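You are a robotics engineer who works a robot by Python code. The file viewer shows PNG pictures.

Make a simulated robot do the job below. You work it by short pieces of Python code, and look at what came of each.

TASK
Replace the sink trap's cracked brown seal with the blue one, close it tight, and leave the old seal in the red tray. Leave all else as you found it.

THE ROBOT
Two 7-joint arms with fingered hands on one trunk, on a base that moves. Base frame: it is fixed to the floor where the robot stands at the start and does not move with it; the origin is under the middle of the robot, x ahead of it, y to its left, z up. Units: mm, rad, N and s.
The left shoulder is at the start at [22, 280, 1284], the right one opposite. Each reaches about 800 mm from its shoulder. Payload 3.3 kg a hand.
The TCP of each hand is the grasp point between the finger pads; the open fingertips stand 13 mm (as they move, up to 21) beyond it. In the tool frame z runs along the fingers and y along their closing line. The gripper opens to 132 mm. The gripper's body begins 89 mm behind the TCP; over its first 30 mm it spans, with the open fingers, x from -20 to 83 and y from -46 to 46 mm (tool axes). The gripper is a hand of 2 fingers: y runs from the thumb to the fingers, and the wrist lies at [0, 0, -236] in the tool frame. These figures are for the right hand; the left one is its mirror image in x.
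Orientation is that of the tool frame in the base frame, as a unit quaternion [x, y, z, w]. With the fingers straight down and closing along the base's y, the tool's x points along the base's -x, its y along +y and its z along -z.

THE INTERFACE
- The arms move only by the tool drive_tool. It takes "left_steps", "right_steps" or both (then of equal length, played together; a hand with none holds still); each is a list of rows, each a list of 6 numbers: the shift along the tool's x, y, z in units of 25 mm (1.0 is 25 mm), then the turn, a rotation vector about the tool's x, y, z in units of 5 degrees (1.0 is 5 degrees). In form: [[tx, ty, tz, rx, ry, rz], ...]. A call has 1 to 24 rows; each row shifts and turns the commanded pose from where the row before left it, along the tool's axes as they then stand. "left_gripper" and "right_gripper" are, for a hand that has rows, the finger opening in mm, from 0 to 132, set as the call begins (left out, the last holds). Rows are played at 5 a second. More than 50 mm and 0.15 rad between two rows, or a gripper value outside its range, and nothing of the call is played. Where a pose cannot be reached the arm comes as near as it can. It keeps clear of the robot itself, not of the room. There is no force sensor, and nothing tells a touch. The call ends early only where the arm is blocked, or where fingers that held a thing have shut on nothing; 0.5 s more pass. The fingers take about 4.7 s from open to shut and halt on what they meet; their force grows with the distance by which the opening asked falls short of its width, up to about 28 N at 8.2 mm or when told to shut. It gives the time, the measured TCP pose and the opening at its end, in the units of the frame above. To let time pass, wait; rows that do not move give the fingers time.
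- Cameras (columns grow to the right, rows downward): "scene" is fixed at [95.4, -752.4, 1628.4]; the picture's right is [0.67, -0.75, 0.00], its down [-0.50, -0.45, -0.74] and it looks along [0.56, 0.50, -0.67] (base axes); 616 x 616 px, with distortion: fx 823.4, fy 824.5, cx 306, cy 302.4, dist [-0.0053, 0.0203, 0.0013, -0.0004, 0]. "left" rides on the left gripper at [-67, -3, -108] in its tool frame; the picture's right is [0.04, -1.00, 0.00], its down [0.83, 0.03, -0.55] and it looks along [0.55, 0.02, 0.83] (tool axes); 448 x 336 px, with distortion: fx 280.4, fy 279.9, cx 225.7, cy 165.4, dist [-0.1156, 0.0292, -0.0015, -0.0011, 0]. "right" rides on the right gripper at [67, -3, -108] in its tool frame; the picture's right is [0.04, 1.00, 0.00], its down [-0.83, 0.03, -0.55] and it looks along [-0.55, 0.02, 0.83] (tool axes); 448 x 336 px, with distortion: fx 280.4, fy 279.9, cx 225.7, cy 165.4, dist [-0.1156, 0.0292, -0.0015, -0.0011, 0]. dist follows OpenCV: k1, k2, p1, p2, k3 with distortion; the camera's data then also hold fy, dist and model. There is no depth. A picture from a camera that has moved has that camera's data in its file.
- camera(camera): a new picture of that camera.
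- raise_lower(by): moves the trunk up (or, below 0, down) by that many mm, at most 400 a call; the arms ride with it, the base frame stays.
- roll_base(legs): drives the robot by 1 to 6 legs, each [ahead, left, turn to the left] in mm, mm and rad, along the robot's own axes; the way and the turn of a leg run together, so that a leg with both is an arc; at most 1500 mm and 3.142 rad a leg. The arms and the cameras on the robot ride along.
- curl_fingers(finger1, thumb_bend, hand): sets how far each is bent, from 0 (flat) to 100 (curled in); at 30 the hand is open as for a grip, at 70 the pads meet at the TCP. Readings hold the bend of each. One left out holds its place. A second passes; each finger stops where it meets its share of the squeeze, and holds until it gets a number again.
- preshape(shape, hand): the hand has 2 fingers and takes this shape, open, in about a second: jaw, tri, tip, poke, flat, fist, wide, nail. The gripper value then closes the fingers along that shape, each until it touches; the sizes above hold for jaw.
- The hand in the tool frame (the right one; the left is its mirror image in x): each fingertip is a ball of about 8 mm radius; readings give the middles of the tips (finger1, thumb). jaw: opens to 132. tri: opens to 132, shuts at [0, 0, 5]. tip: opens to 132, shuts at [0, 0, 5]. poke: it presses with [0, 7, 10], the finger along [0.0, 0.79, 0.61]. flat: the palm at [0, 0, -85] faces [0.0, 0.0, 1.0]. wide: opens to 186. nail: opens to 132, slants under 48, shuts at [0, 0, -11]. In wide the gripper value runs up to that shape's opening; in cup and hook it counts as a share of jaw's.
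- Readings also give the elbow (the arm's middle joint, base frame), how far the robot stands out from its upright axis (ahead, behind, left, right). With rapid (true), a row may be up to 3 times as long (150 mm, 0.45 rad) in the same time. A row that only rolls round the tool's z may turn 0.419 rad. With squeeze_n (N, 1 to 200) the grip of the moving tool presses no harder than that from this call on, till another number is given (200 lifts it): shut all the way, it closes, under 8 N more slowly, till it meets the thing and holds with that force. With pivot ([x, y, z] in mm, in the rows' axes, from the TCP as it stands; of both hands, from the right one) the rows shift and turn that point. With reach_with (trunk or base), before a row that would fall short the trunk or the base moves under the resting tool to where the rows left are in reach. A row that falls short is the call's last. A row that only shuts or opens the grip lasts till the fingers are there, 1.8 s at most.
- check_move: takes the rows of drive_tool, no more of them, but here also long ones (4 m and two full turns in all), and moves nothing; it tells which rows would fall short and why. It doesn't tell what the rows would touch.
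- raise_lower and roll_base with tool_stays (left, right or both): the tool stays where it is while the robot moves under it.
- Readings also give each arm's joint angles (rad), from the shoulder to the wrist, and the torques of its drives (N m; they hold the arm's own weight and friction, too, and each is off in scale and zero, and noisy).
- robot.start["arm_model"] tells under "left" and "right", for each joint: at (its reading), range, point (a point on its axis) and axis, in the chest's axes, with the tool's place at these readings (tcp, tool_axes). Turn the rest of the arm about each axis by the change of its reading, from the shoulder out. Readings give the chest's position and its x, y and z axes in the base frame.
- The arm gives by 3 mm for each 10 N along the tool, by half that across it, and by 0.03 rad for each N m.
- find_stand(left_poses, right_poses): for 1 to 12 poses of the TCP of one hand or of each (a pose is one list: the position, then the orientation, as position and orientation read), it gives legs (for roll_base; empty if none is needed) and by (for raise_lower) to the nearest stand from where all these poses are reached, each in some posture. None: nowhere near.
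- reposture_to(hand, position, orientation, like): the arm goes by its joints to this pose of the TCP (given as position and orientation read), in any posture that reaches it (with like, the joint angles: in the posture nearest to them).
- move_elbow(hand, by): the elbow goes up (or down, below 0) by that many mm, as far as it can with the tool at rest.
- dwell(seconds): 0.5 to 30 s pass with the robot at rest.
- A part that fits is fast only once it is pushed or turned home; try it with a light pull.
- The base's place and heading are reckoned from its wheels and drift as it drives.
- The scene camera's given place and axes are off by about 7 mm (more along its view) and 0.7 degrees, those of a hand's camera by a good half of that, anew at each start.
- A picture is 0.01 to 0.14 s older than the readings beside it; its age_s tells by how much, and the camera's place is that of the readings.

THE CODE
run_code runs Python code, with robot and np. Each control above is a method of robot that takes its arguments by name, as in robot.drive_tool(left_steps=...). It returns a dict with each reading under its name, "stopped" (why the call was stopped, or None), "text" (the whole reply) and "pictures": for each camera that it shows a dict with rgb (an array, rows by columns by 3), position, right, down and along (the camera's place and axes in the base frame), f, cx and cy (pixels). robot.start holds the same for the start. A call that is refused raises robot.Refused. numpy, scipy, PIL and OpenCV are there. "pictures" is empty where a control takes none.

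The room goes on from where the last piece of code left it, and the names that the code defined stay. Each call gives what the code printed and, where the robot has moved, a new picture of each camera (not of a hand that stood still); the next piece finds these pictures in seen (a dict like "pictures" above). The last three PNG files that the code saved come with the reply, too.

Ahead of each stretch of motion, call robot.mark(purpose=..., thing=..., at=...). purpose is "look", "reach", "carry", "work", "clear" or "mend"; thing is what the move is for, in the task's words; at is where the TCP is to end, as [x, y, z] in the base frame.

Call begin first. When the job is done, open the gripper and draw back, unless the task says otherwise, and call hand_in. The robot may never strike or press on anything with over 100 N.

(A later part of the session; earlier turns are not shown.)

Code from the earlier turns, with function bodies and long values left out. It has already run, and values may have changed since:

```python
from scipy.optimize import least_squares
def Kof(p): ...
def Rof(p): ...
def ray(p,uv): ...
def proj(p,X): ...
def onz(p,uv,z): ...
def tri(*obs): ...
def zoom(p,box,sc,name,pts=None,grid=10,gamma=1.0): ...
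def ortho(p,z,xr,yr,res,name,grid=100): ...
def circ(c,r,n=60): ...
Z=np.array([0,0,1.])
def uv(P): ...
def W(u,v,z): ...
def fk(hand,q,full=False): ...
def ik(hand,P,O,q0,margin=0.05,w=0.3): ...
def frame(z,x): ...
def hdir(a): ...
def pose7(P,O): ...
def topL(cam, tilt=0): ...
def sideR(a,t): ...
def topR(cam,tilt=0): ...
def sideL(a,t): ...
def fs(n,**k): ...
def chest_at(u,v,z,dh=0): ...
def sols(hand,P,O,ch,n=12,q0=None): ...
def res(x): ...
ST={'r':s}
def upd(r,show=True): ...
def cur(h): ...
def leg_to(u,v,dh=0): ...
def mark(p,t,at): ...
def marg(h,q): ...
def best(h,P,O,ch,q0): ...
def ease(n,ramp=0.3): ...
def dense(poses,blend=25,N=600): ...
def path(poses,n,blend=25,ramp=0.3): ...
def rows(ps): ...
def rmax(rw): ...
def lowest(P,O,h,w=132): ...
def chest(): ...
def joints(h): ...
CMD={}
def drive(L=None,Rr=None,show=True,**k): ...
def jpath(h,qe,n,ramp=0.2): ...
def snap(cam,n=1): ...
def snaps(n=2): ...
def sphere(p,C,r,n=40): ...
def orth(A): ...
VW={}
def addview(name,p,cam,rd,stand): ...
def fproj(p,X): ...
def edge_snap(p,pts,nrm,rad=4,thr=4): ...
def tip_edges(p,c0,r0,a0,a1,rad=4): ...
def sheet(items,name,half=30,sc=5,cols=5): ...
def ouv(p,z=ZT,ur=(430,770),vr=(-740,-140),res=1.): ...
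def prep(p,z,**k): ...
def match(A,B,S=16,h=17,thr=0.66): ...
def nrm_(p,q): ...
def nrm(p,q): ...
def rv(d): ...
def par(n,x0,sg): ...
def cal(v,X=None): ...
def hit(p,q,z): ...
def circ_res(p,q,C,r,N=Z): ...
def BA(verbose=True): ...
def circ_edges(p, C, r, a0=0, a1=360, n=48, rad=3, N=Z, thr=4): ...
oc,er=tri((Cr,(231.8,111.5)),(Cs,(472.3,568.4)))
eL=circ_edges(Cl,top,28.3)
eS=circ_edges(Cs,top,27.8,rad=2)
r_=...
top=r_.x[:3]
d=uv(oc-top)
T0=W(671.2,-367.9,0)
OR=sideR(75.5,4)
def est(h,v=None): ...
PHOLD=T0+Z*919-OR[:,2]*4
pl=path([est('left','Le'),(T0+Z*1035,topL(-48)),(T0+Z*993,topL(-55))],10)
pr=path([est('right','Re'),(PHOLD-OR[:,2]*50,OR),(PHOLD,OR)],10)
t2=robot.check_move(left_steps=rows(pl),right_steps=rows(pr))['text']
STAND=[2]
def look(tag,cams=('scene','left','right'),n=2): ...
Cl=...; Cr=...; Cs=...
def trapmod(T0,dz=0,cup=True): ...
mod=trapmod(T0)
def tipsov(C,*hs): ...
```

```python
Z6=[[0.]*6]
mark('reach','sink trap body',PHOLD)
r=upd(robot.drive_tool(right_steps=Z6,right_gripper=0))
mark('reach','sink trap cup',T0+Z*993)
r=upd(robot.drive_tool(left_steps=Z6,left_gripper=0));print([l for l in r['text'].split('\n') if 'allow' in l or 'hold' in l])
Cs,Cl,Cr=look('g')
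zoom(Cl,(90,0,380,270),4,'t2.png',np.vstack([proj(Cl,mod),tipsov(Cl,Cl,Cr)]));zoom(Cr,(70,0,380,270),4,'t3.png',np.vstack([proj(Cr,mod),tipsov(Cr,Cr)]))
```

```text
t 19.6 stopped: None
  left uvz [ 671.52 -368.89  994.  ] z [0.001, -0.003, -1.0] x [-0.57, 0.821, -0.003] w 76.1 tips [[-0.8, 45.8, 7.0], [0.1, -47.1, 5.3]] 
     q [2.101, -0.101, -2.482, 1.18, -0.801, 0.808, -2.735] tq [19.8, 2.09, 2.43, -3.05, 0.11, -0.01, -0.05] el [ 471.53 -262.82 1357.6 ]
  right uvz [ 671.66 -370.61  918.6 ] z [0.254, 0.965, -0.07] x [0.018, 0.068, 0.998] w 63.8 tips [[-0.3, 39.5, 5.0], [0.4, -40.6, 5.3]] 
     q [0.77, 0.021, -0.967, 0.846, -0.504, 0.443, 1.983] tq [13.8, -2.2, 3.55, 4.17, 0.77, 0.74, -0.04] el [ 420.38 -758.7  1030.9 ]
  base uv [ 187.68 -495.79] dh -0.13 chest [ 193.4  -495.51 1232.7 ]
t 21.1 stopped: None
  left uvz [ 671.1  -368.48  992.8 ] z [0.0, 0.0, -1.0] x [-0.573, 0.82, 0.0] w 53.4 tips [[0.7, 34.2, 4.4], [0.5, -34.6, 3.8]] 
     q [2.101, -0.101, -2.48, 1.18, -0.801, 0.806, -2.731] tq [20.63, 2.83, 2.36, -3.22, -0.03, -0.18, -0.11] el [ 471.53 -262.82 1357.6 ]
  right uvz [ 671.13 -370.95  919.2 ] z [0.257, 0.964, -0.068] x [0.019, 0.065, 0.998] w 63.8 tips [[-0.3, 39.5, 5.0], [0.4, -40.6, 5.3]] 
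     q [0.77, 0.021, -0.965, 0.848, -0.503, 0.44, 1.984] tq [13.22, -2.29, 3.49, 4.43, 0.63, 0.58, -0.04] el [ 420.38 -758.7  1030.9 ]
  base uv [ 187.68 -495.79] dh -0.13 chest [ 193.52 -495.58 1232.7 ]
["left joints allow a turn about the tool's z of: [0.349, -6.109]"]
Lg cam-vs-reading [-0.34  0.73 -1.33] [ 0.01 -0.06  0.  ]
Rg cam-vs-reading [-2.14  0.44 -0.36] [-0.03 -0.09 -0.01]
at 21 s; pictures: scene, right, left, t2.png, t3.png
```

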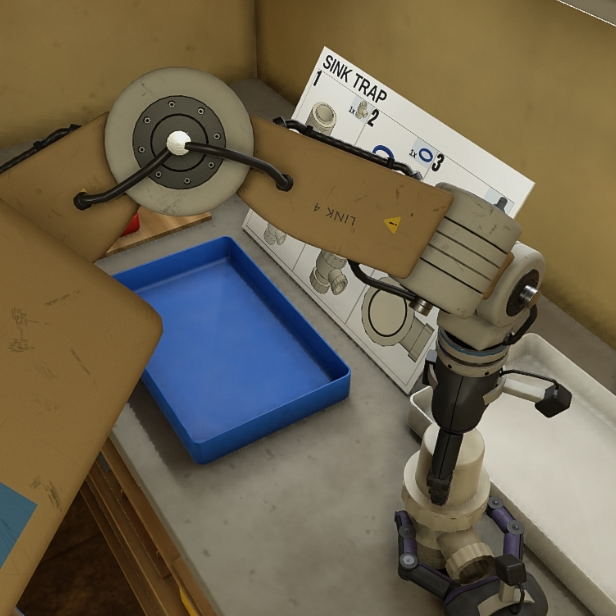

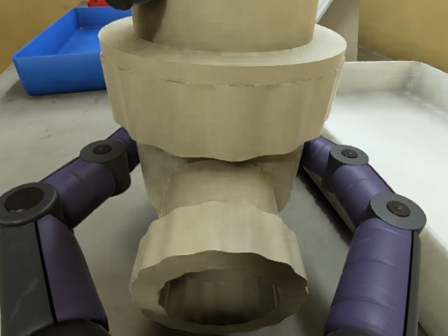

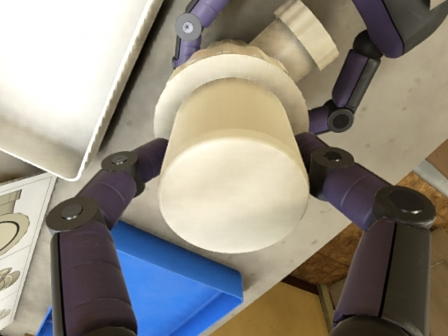

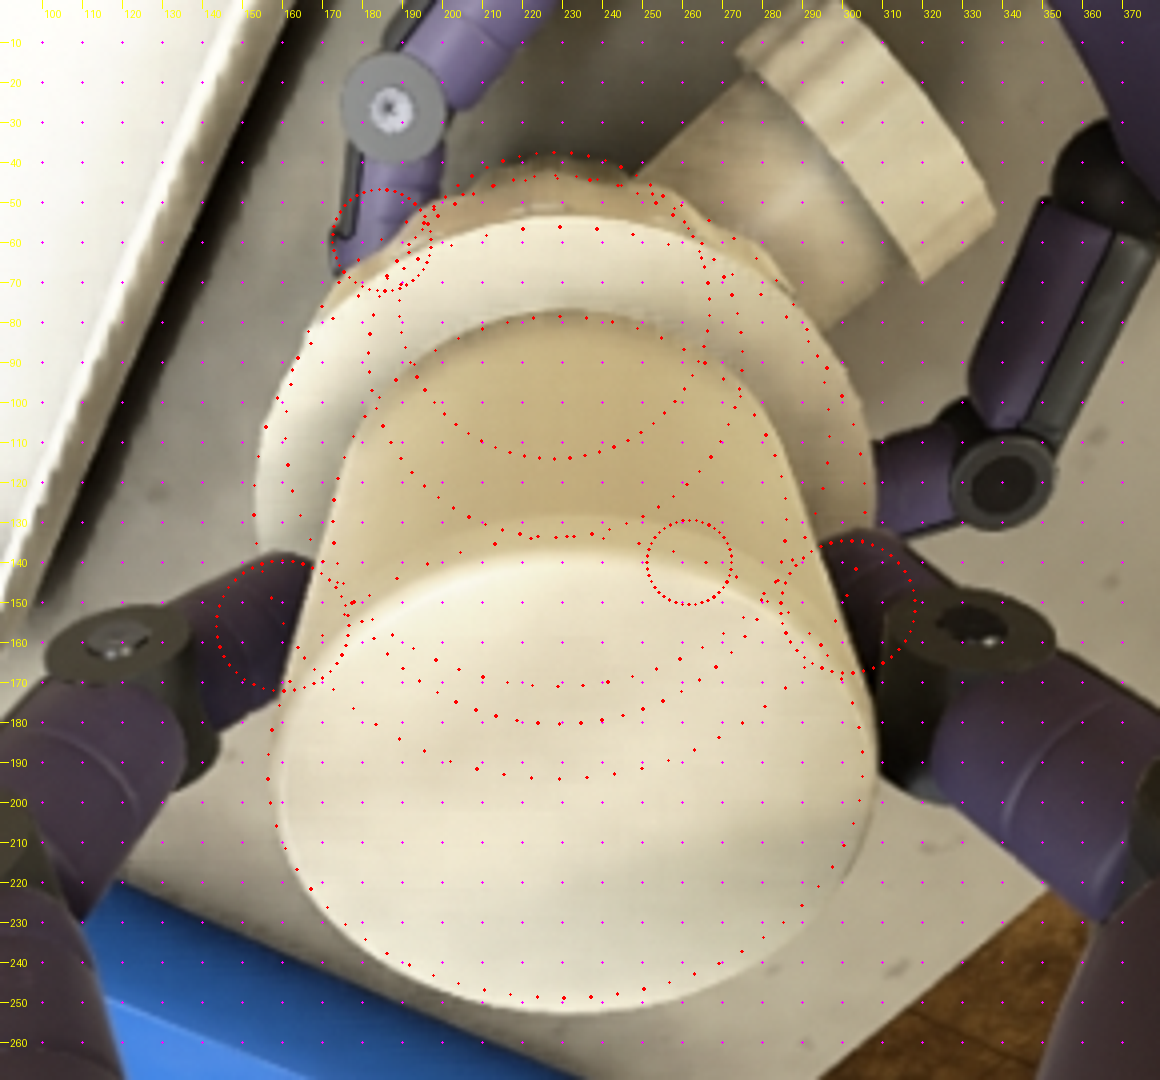

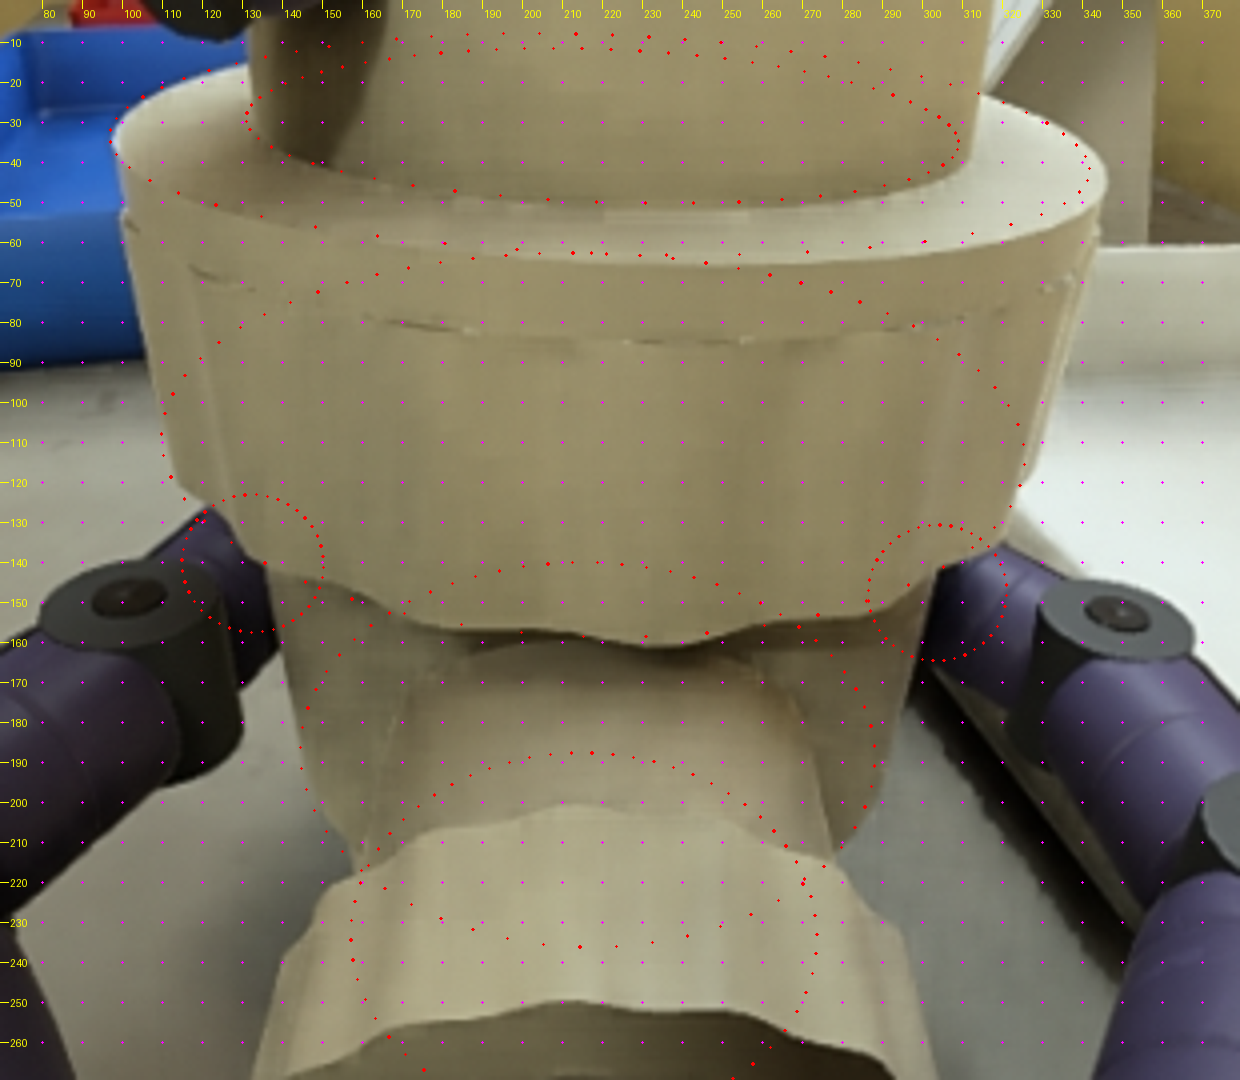

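```python
def twist(deg,up,n,ramp=0.3,show=True):
    e=np.diff(np.r_[0,ease(n,ramp)]);rw=[[0.,0.,float(-up*k/25),0.,0.,float(-deg*k/5)] for k in e]
    P,O=CMD['left'];CMD['left']=(P-O[:,2]*up,O@rv([0,0,-deg]))
    r=upd(robot.drive_tool(left_steps=rw),False);P,O=cur('left');x=-uv(O[:,0])
    print('t',r['clock'],r['stopped'],'L',uv(P),'cam',round(np.degrees(np.arctan2(x[1],x[0])),1),'z',uv(O[:,2]).round(3).tolist(),'w',r['left_grip_width'],r['left_fingertips'],'q7',r['left_joint angles'][6],'\n  tq',r['left_joint torques'],'| R',uv(cur('right')[0]),r['right_grip_width'],r['right_joint torques'])
    return r
mark('work','sink trap cup',T0+Z*994)
twist(10,0.1,3);look('h',('right','left'),1)
twist(80,0.7,8)
Cs,Cl,Cr=look('i')
zoom(cal('Rh'),(70,0,380,270),3,'t2.png',proj(Cr,mod));zoom(Cr,(70,0,380,270),3,'t3.png',proj(Cr,mod))
```

```text
t 22.3 None L [ 671.24 -368.23  992.9 ] cam -45.6 z [0.003, -0.003, -1.0] w 52.9 [[0.7, 34.2, 4.4], [0.5, -34.6, 3.8]] q7 -2.601 
  tq [20.79, 3.46, 1.79, -3.19, -0.67, -0.31, 0.3] | R [ 671.03 -370.57  918.2 ] 64.0 [13.69, -2.59, 3.6, 4.22, 0.87, 0.8, -0.01]
Rh cam-vs-reading [ 0.57 -0.28 -0.35] [0.02 0.03 0.16]
Lh cam-vs-reading [-0.44 -0.2  -0.52] [-0.04  0.1  -0.04]
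t 24.3 None L [ 673.08 -368.16  994.3 ] cam 34.9 z [0.003, -0.001, -1.0] w 52.8 [[0.7, 34.2, 4.4], [0.5, -34.6, 3.8]] q7 -1.52 
  tq [21.13, 1.89, 2.38, -2.4, 0.12, -0.35, -0.05] | R [ 671.27 -370.71  918.1 ] 63.8 [13.19, -2.05, 3.0, 4.07, 0.31, 0.67, -0.05]
Li cam-vs-reading [ 1.58 -0.45 -0.58] [-0.08  0.08  0.04]
Ri cam-vs-reading [ 0.14  0.16 -0.96] [-0.18 -0.12 -0.07]
at 24 s; pictures: scene, left, t2.png, t3.png
```

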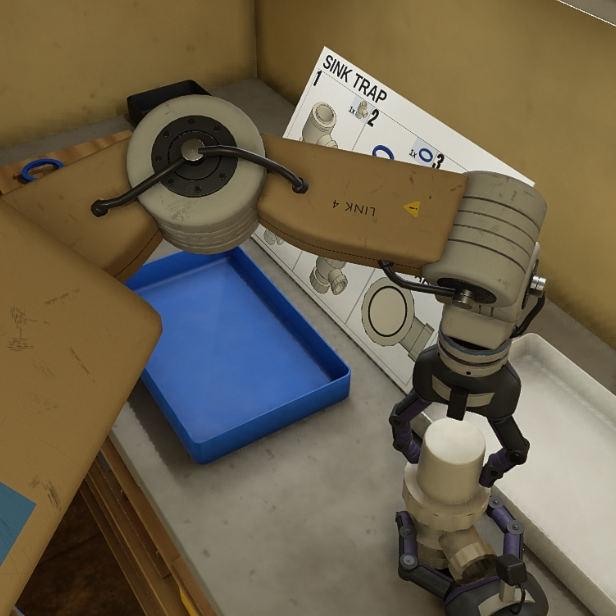

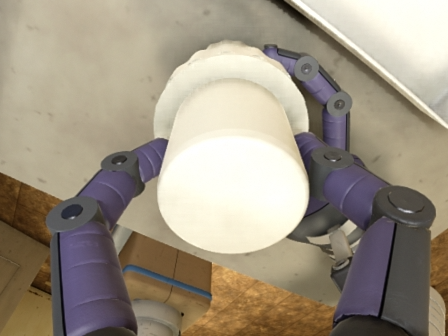

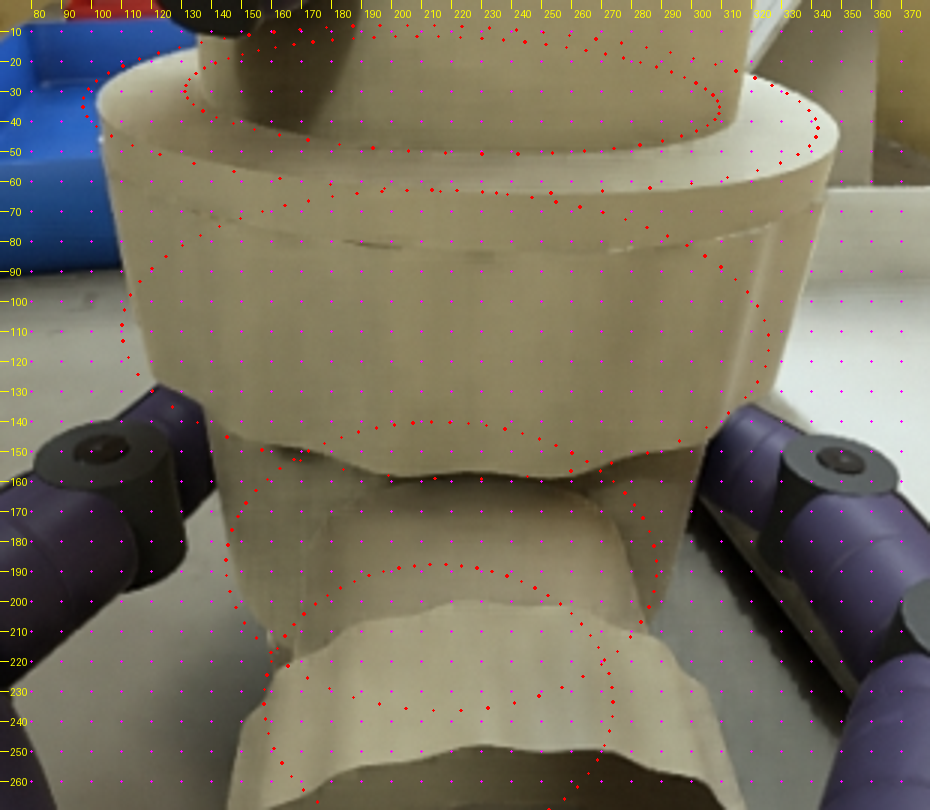

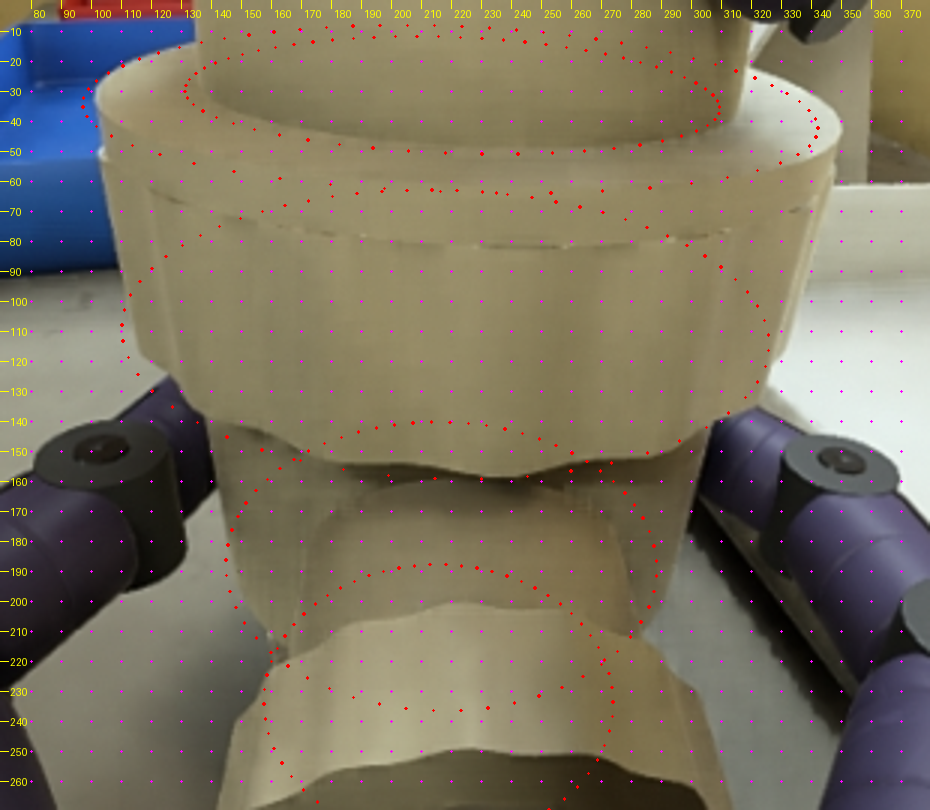

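```python
mark('work','sink trap cup',T0+Z*996)
r=twist(240,2.3,18);print([l for l in r['text'].split('\n') if 'allow' in l])
Cs,Cl,Cr=look('j')
zoom(Cr,(70,0,380,270),3,'t3.png',proj(cal('Ri'),mod))
zoom(VW['Si'],(0,130,110,220),10,'t2.png')
```

```text
t 28.2 None L [ 673.78 -369.63  996.  ] cam -85.3 z [-0.001, -0.002, -1.0] w 52.8 [[0.7, 34.2, 4.4], [0.5, -34.6, 3.8]] q7 2.63 
  tq [22.25, 1.77, 3.57, -2.77, 0.03, -0.29, 0.0] | R [ 671.52 -370.85  918.3 ] 63.8 [12.81, -2.73, 2.79, 4.14, 0.26, 0.53, -0.03]
["left joints allow a turn about the tool's z of: [6.109, -0.349]"]
Lj cam-vs-reading [ 0.29 -0.52 -0.99] [-0.12 -0.1  -0.02]
Rj cam-vs-reading [ 0.15  0.19 -1.04] [-0.19  0.03 -0.13]
at 28 s; pictures: scene, left, t3.png, t2.png
```

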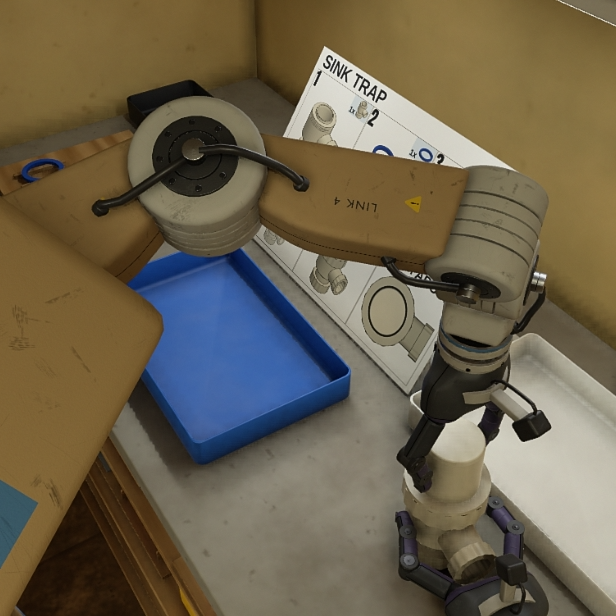

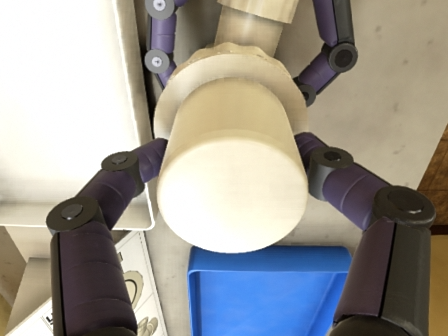

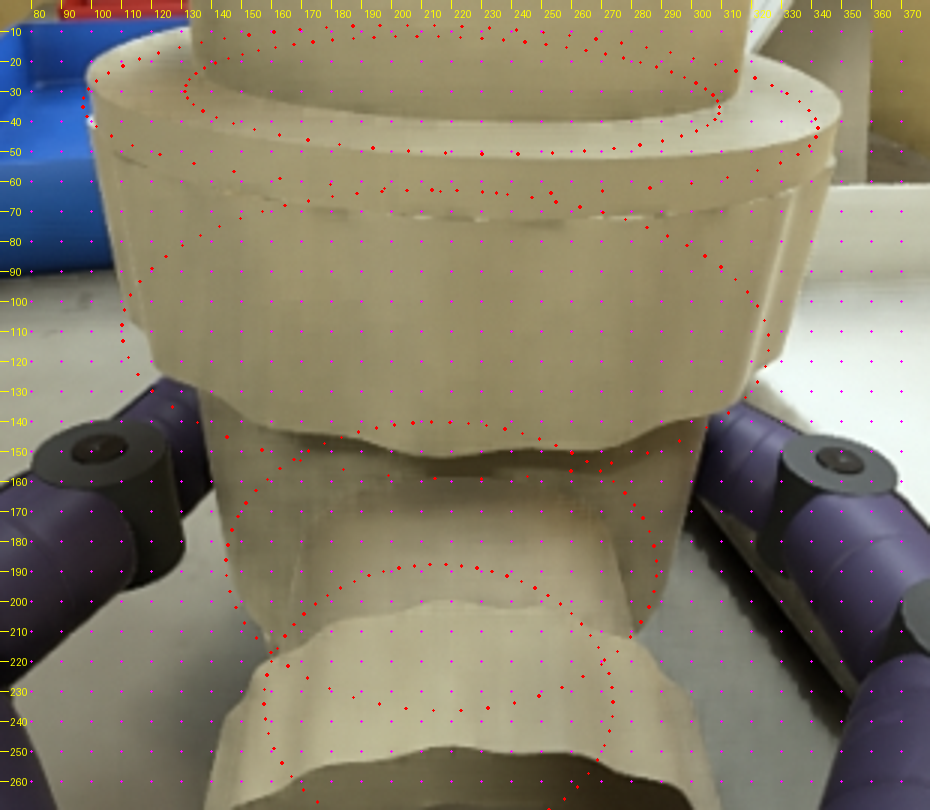

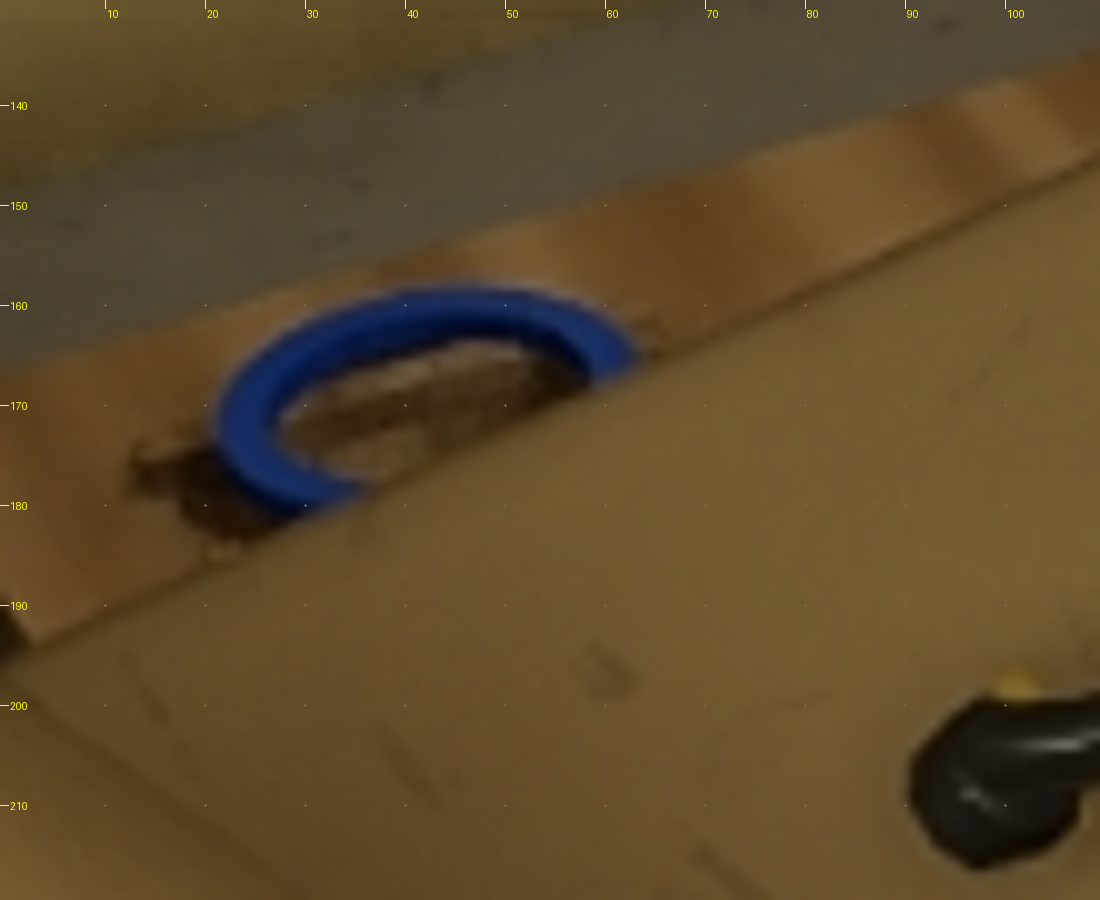

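```python
mark('work','sink trap cup',T0+Z*1000)
r=twist(0,4,2)
Cs,Cl,Cr=look('k')
zoom(Cr,(70,0,380,270),3,'t3.png',proj(cal('Ri'),mod))
```

```text
t 28.7 None L [ 672.56 -368.92  997.9 ] cam -85.5 z [-0.003, -0.0, -1.0] w 52.8 [[0.7, 34.2, 4.4], [0.5, -34.6, 3.8]] q7 2.627 
  tq [24.91, 1.82, 4.18, -2.95, 0.2, -0.23, -0.03] | R [ 671.79 -371.5   919.4 ] 64.1 [11.49, -1.38, 2.14, 3.22, -0.07, -0.13, -0.05]
Lk cam-vs-reading [-0.21 -0.08 -1.98] [-0.11  0.   -0.13]
Rk cam-vs-reading [-0.13  0.69  0.24] [-0.01  0.01  0.06]
at 29 s; pictures: scene, t3.png
```

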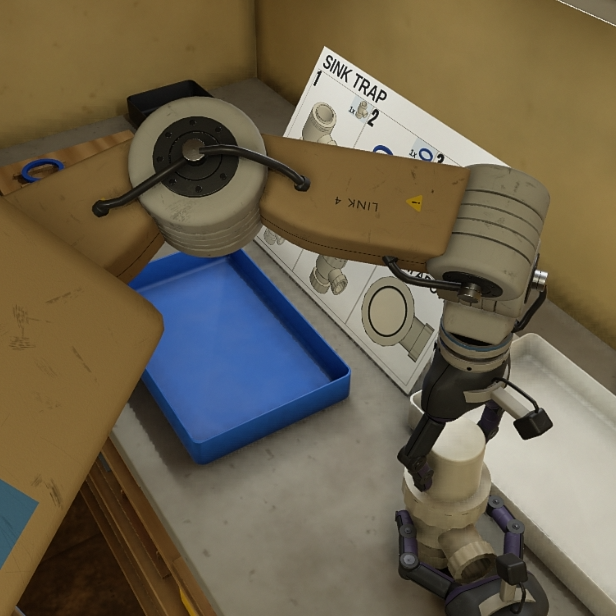

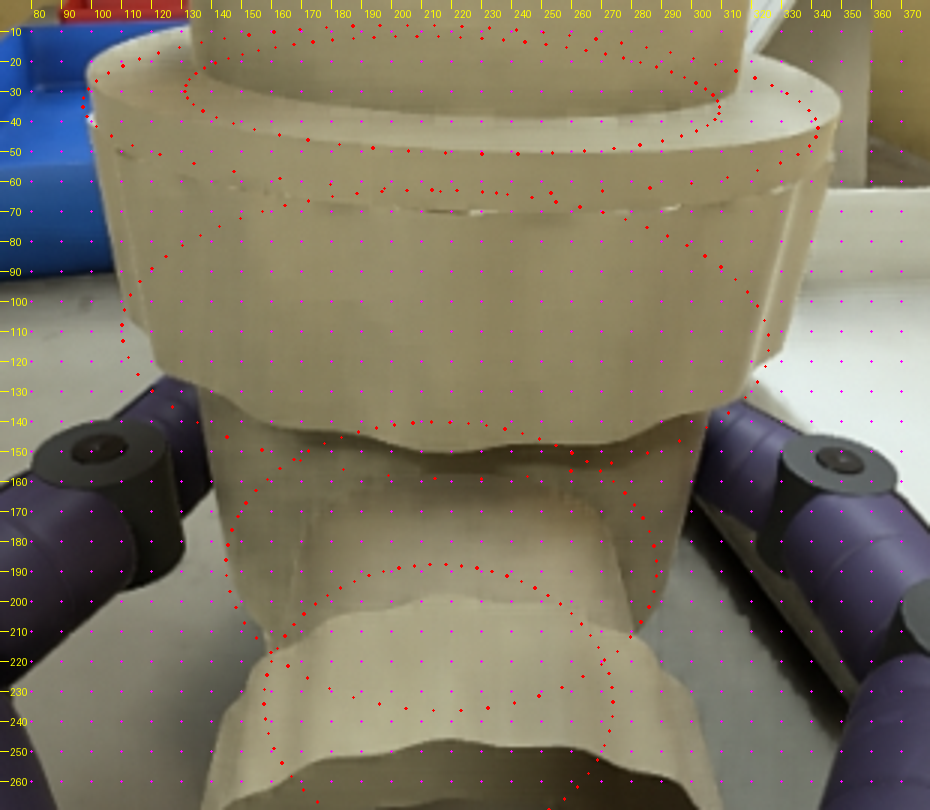

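```python
mark('work','sink trap cup',T0+Z*996)
r=twist(0,-4,1)
r=upd(robot.drive_tool(left_steps=Z6,left_gripper=74),False);print(r['left_grip_width'],uv(cur('left')[0]))
mark('reach','sink trap cup',T0+Z*996)
r=twist(-240,0,13,ramp=0.2)
Cs,Cl,Cr=look('l')
mod=trapmod(T0,3)
zoom(Cl,(90,0,380,270),4,'t2.png',np.vstack([proj(Cl,mod),tipsov(Cl,Cl,Cr)]));zoom(Cr,(70,0,380,270),3,'t3.png',np.vstack([proj(Cr,mod),tipsov(Cr,Cr)]))
print('in left tool',Cl['O'].T@(T0+Z*988-Cl['P']))
```

```text
t 29.2 None L [ 672.14 -368.51  996.4 ] cam -85.5 z [-0.003, -0.0, -1.0] w 52.8 [[0.7, 34.2, 4.4], [0.5, -34.6, 3.8]] q7 2.627 
  tq [23.65, 1.5, 3.61, -2.87, 0.28, -0.25, -0.04] | R [ 670.38 -371.25  919.1 ] 64.1 [12.54, -3.19, 2.31, 3.64, 0.09, 0.48, -0.07]
74.4 [ 671.43 -367.77  997.4 ]
t 34.0 None L [ 671.03 -367.46  997.  ] cam 34.7 z [0.003, -0.001, -1.0] w 74.4 [[0.9, 44.9, 4.7], [0.7, -46.1, 4.4]] q7 -1.339 
  tq [20.25, 1.53, 2.83, -2.7, 0.15, 0.0, -0.07] | R [ 669.95 -371.16  918.8 ] 63.6 [14.12, -2.85, 3.58, 5.05, 0.65, 0.84, 0.0]
Ll cam-vs-reading [-0.17 -0.64  0.27] [ 0.01 -0.05 -0.15]
Rl cam-vs-reading [-1.14  1.47 -0.09] [ 0.04 -0.04  0.11]
in left tool [ 0.22 -0.11  8.86]
at 34 s; pictures: scene, left, t2.png, t3.png
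```

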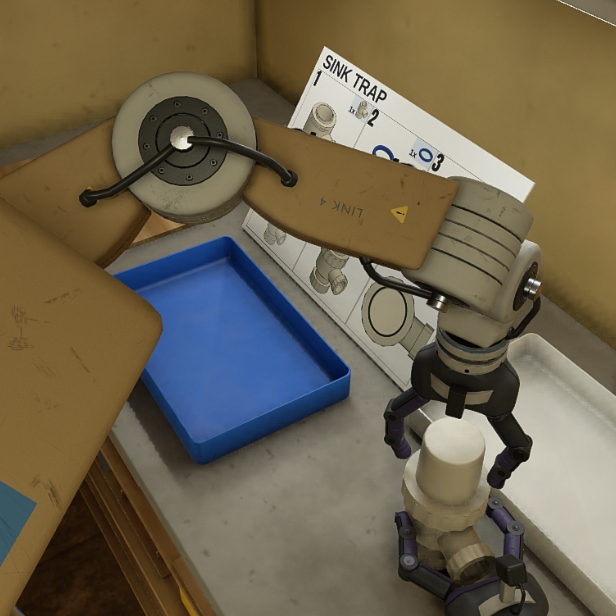

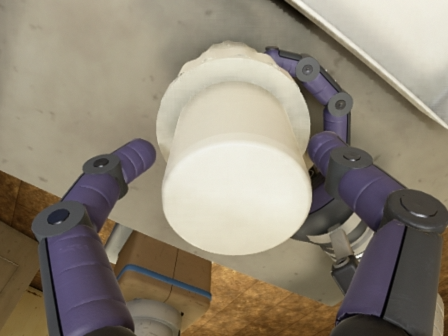

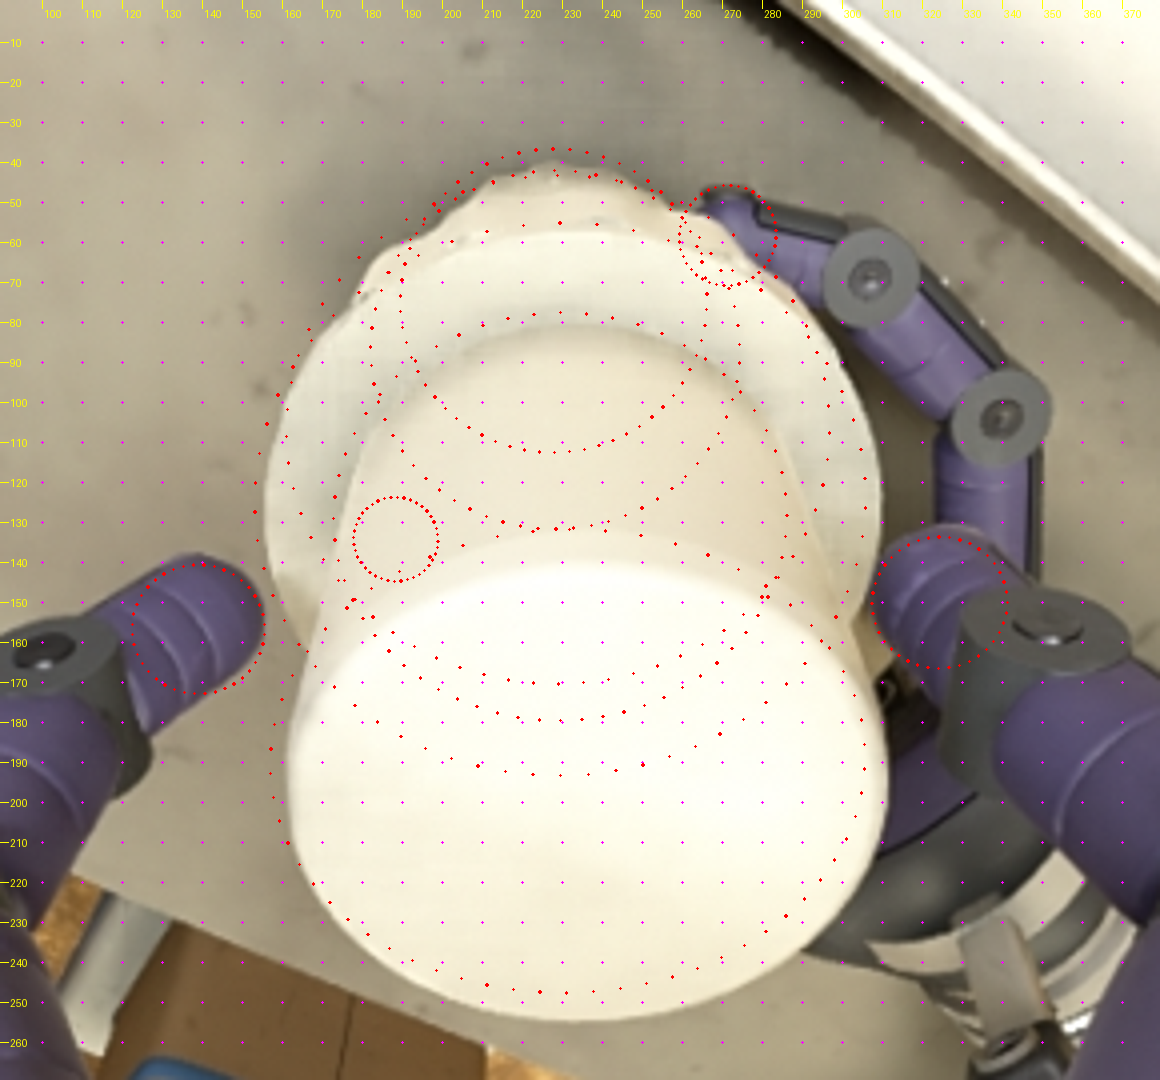

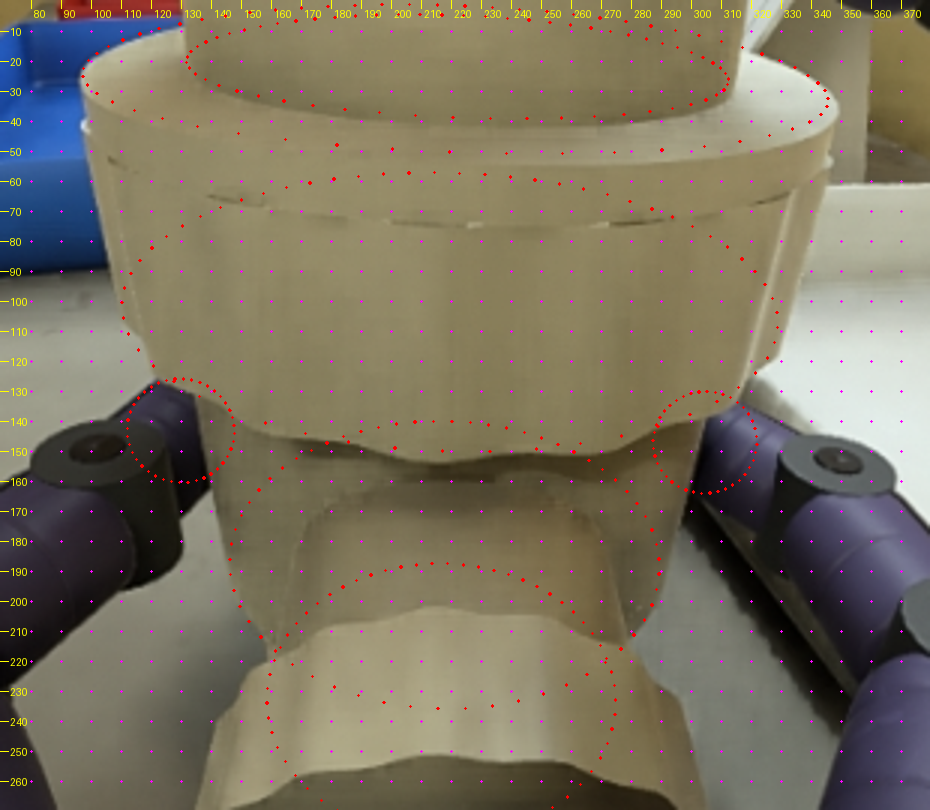

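```python
def rel(h,d=(0,0,0),rot=(0,0,0),n=1,show=False,**k):
    P,O=CMD[h];ps=path([(P,O),(P+O@np.array(d,float),O@rv(rot))],n)
    return drive(L=ps,show=show,**k) if h=='left' else drive(Rr=ps,show=show,**k)
def grip(h,w,show=False,**k):
    r=upd(robot.drive_tool(**{h+'_steps':Z6,h+'_gripper':w},**k),show);print('grip',h,r['stopped'],r[h+'_grip_width'],r[h+'_fingertips'],uv(cur(h)[0]),'t',r['clock']);return r
mark('reach','sink trap cup',T0+Z*996)
rel('left',(-0.6,-1.2,0.5),left_gripper=0);grip('left',0)
mark('work','sink trap cup',T0+Z*1001)
r=twist(135,4.5,11)
Cs,Cl,Cr=look('m')
zoom(Cr,(70,0,380,270),3,'t3.png',proj(cal('Rl'),mod))
```

```text
grip left None 53.3 [[-0.4, 34.9, 4.9], [-0.4, -33.9, 3.6]] [ 673.74 -368.3   995.2 ] t 35.4
t 37.9 None L [ 672.82 -368.75  999.7 ] cam 169.9 z [-0.0, 0.002, -1.0] w 53.2 [[-0.4, 34.9, 4.9], [-0.4, -33.9, 3.6]] q7 0.843 
  tq [25.11, 2.62, 3.92, -3.97, 0.57, -0.6, 0.02] | R [ 672.31 -371.88  919.9 ] 64.1 [11.27, -2.9, 1.02, 3.68, -0.76, 0.15, -0.26]
Lm cam-vs-reading [-1.19  0.76 -0.05] [ 0.05 -0.01 -0.09]
Rm cam-vs-reading [-0.04 -0.51  0.16] [ 0.08 -0.05 -0.04]
at 38 s; pictures: scene, right, left, t3.png
```

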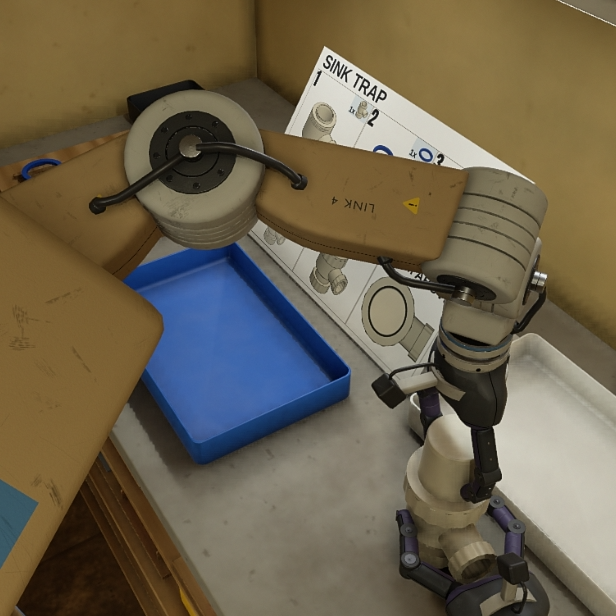

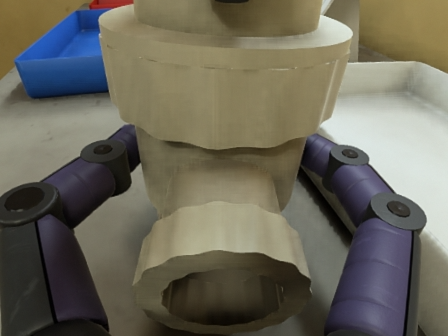

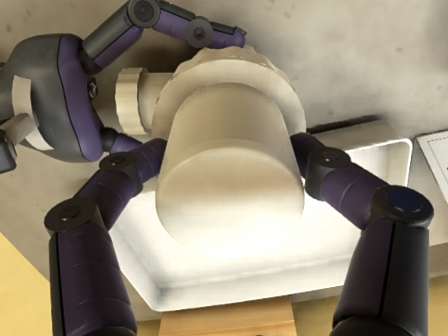

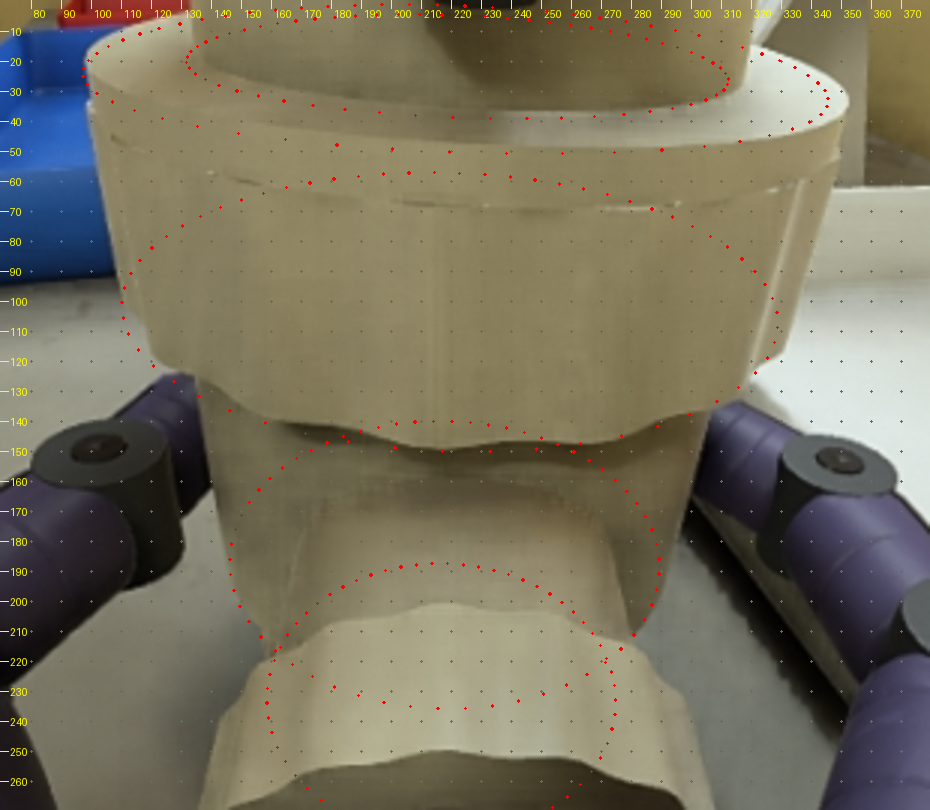

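```python
mark('work','sink trap cup',T0+Z*1002)
r=twist(110,0.9,9)
Cs,Cl,Cr=look('n')
zoom(Cr,(70,0,380,270),3,'t3.png',proj(cal('Rl'),mod))
```

```text
t 40.3 None L [ 672.9  -369.04 1000.2 ] cam -80.0 z [0.002, -0.001, -1.0] w 52.7 [[-0.4, 34.9, 4.9], [-0.4, -33.9, 3.6]] q7 2.723 
  tq [24.8, 2.74, 3.66, -3.05, 0.35, -0.56, -0.03] | R [ 671.29 -370.39  920.6 ] 64.1 [11.36, -2.19, 1.82, 3.54, -0.2, 0.25, -0.06]
Ln cam-vs-reading [ 0.05 -0.37 -0.15] [-0.07  0.11 -0.12]
Rn cam-vs-reading [-2.06  0.65 -1.65] [ 0.19 -0.1   0.14]
at 40 s; pictures: scene, right, left, t3.png
```

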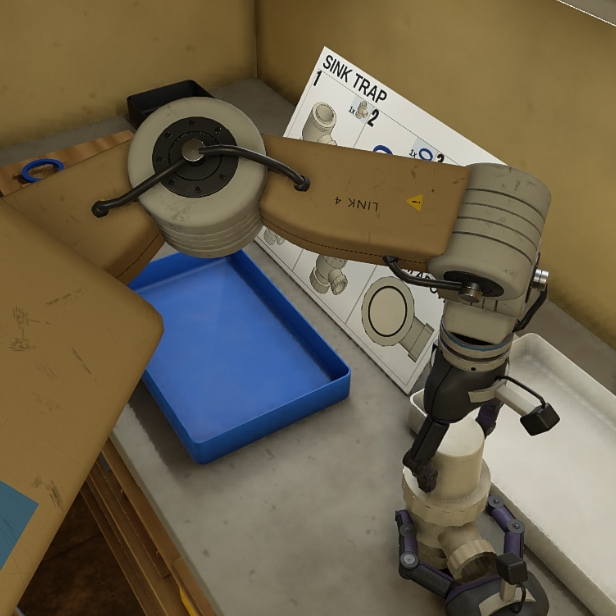

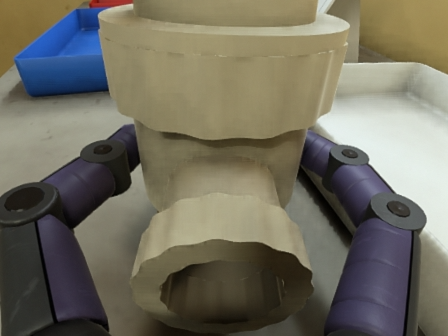

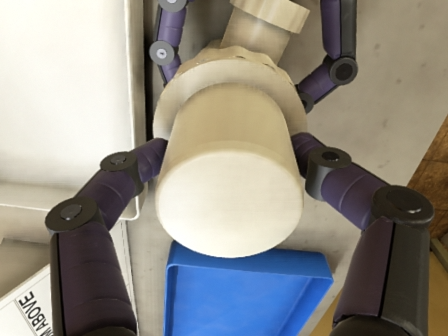

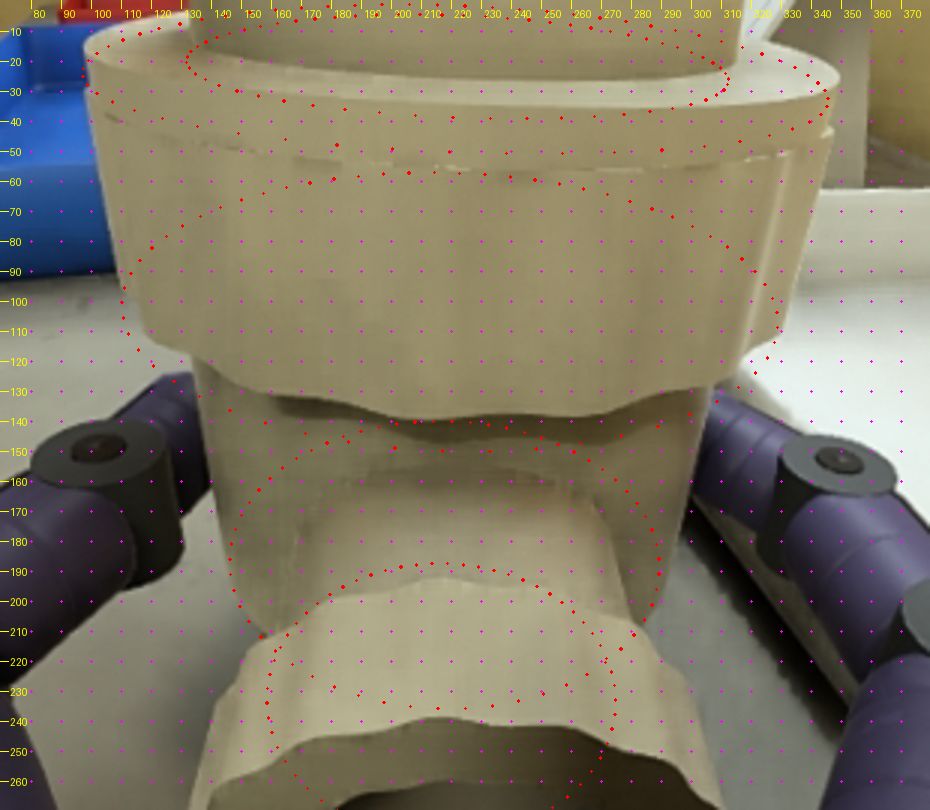

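```python
mark('work','sink trap cup',T0+Z*998)
r=twist(0,-4,1)
grip('left',74)
mark('reach','sink trap cup',T0+Z*998)
r=twist(-335,0,18,ramp=0.2)
Cs,Cl,Cr=look('o')
mod=trapmod(T0,5)
zoom(Cl,(90,0,380,270),4,'t2.png',np.vstack([proj(Cl,mod),tipsov(Cl,Cl,Cr)]));zoom(Cr,(70,0,380,270),3,'t3.png',np.vstack([proj(Cr,mod),tipsov(Cr,Cr)]))
print('in left tool',Cl['O'].T@(T0+Z*988-Cl['P']))
```

```text
t 40.8 None L [ 671.66 -368.64  998.7 ] cam -80.0 z [0.003, -0.002, -1.0] w 52.7 [[-0.4, 34.9, 4.9], [-0.4, -33.9, 3.6]] q7 2.723 
  tq [20.59, 2.8, 2.57, -2.52, 0.11, -0.85, 0.01] | R [ 671.15 -370.64  920.2 ] 64.1 [12.58, -3.09, 1.98, 3.63, -0.32, 0.67, -0.03]
grip left None 75.0 [[-0.6, 45.1, 5.2], [0.3, -46.8, 3.7]] [ 673.49 -369.3   998.8 ] t 41.8
t 46.0 None L [ 672.56 -369.33  997.8 ] cam -54.9 z [0.003, 0.001, -1.0] w 73.8 [[-0.6, 45.1, 5.2], [0.1, -46.2, 3.9]] q7 -2.779 
  tq [19.16, 1.96, 2.22, -3.16, 0.11, 0.03, -0.08] | R [ 670.75 -371.47  918.5 ] 63.5 [14.51, -3.62, 3.52, 4.36, 0.76, 0.88, -0.01]
Lo cam-vs-reading [ 0.66 -1.29 -0.54] [0.07 0.14 0.06]
Ro cam-vs-reading [-0.67  2.04 -1.17] [-0.12  0.15  0.09]
in left tool [ 1.62  0.33 10.07]
at 46 s; pictures: scene, left, t2.png, t3.png
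```

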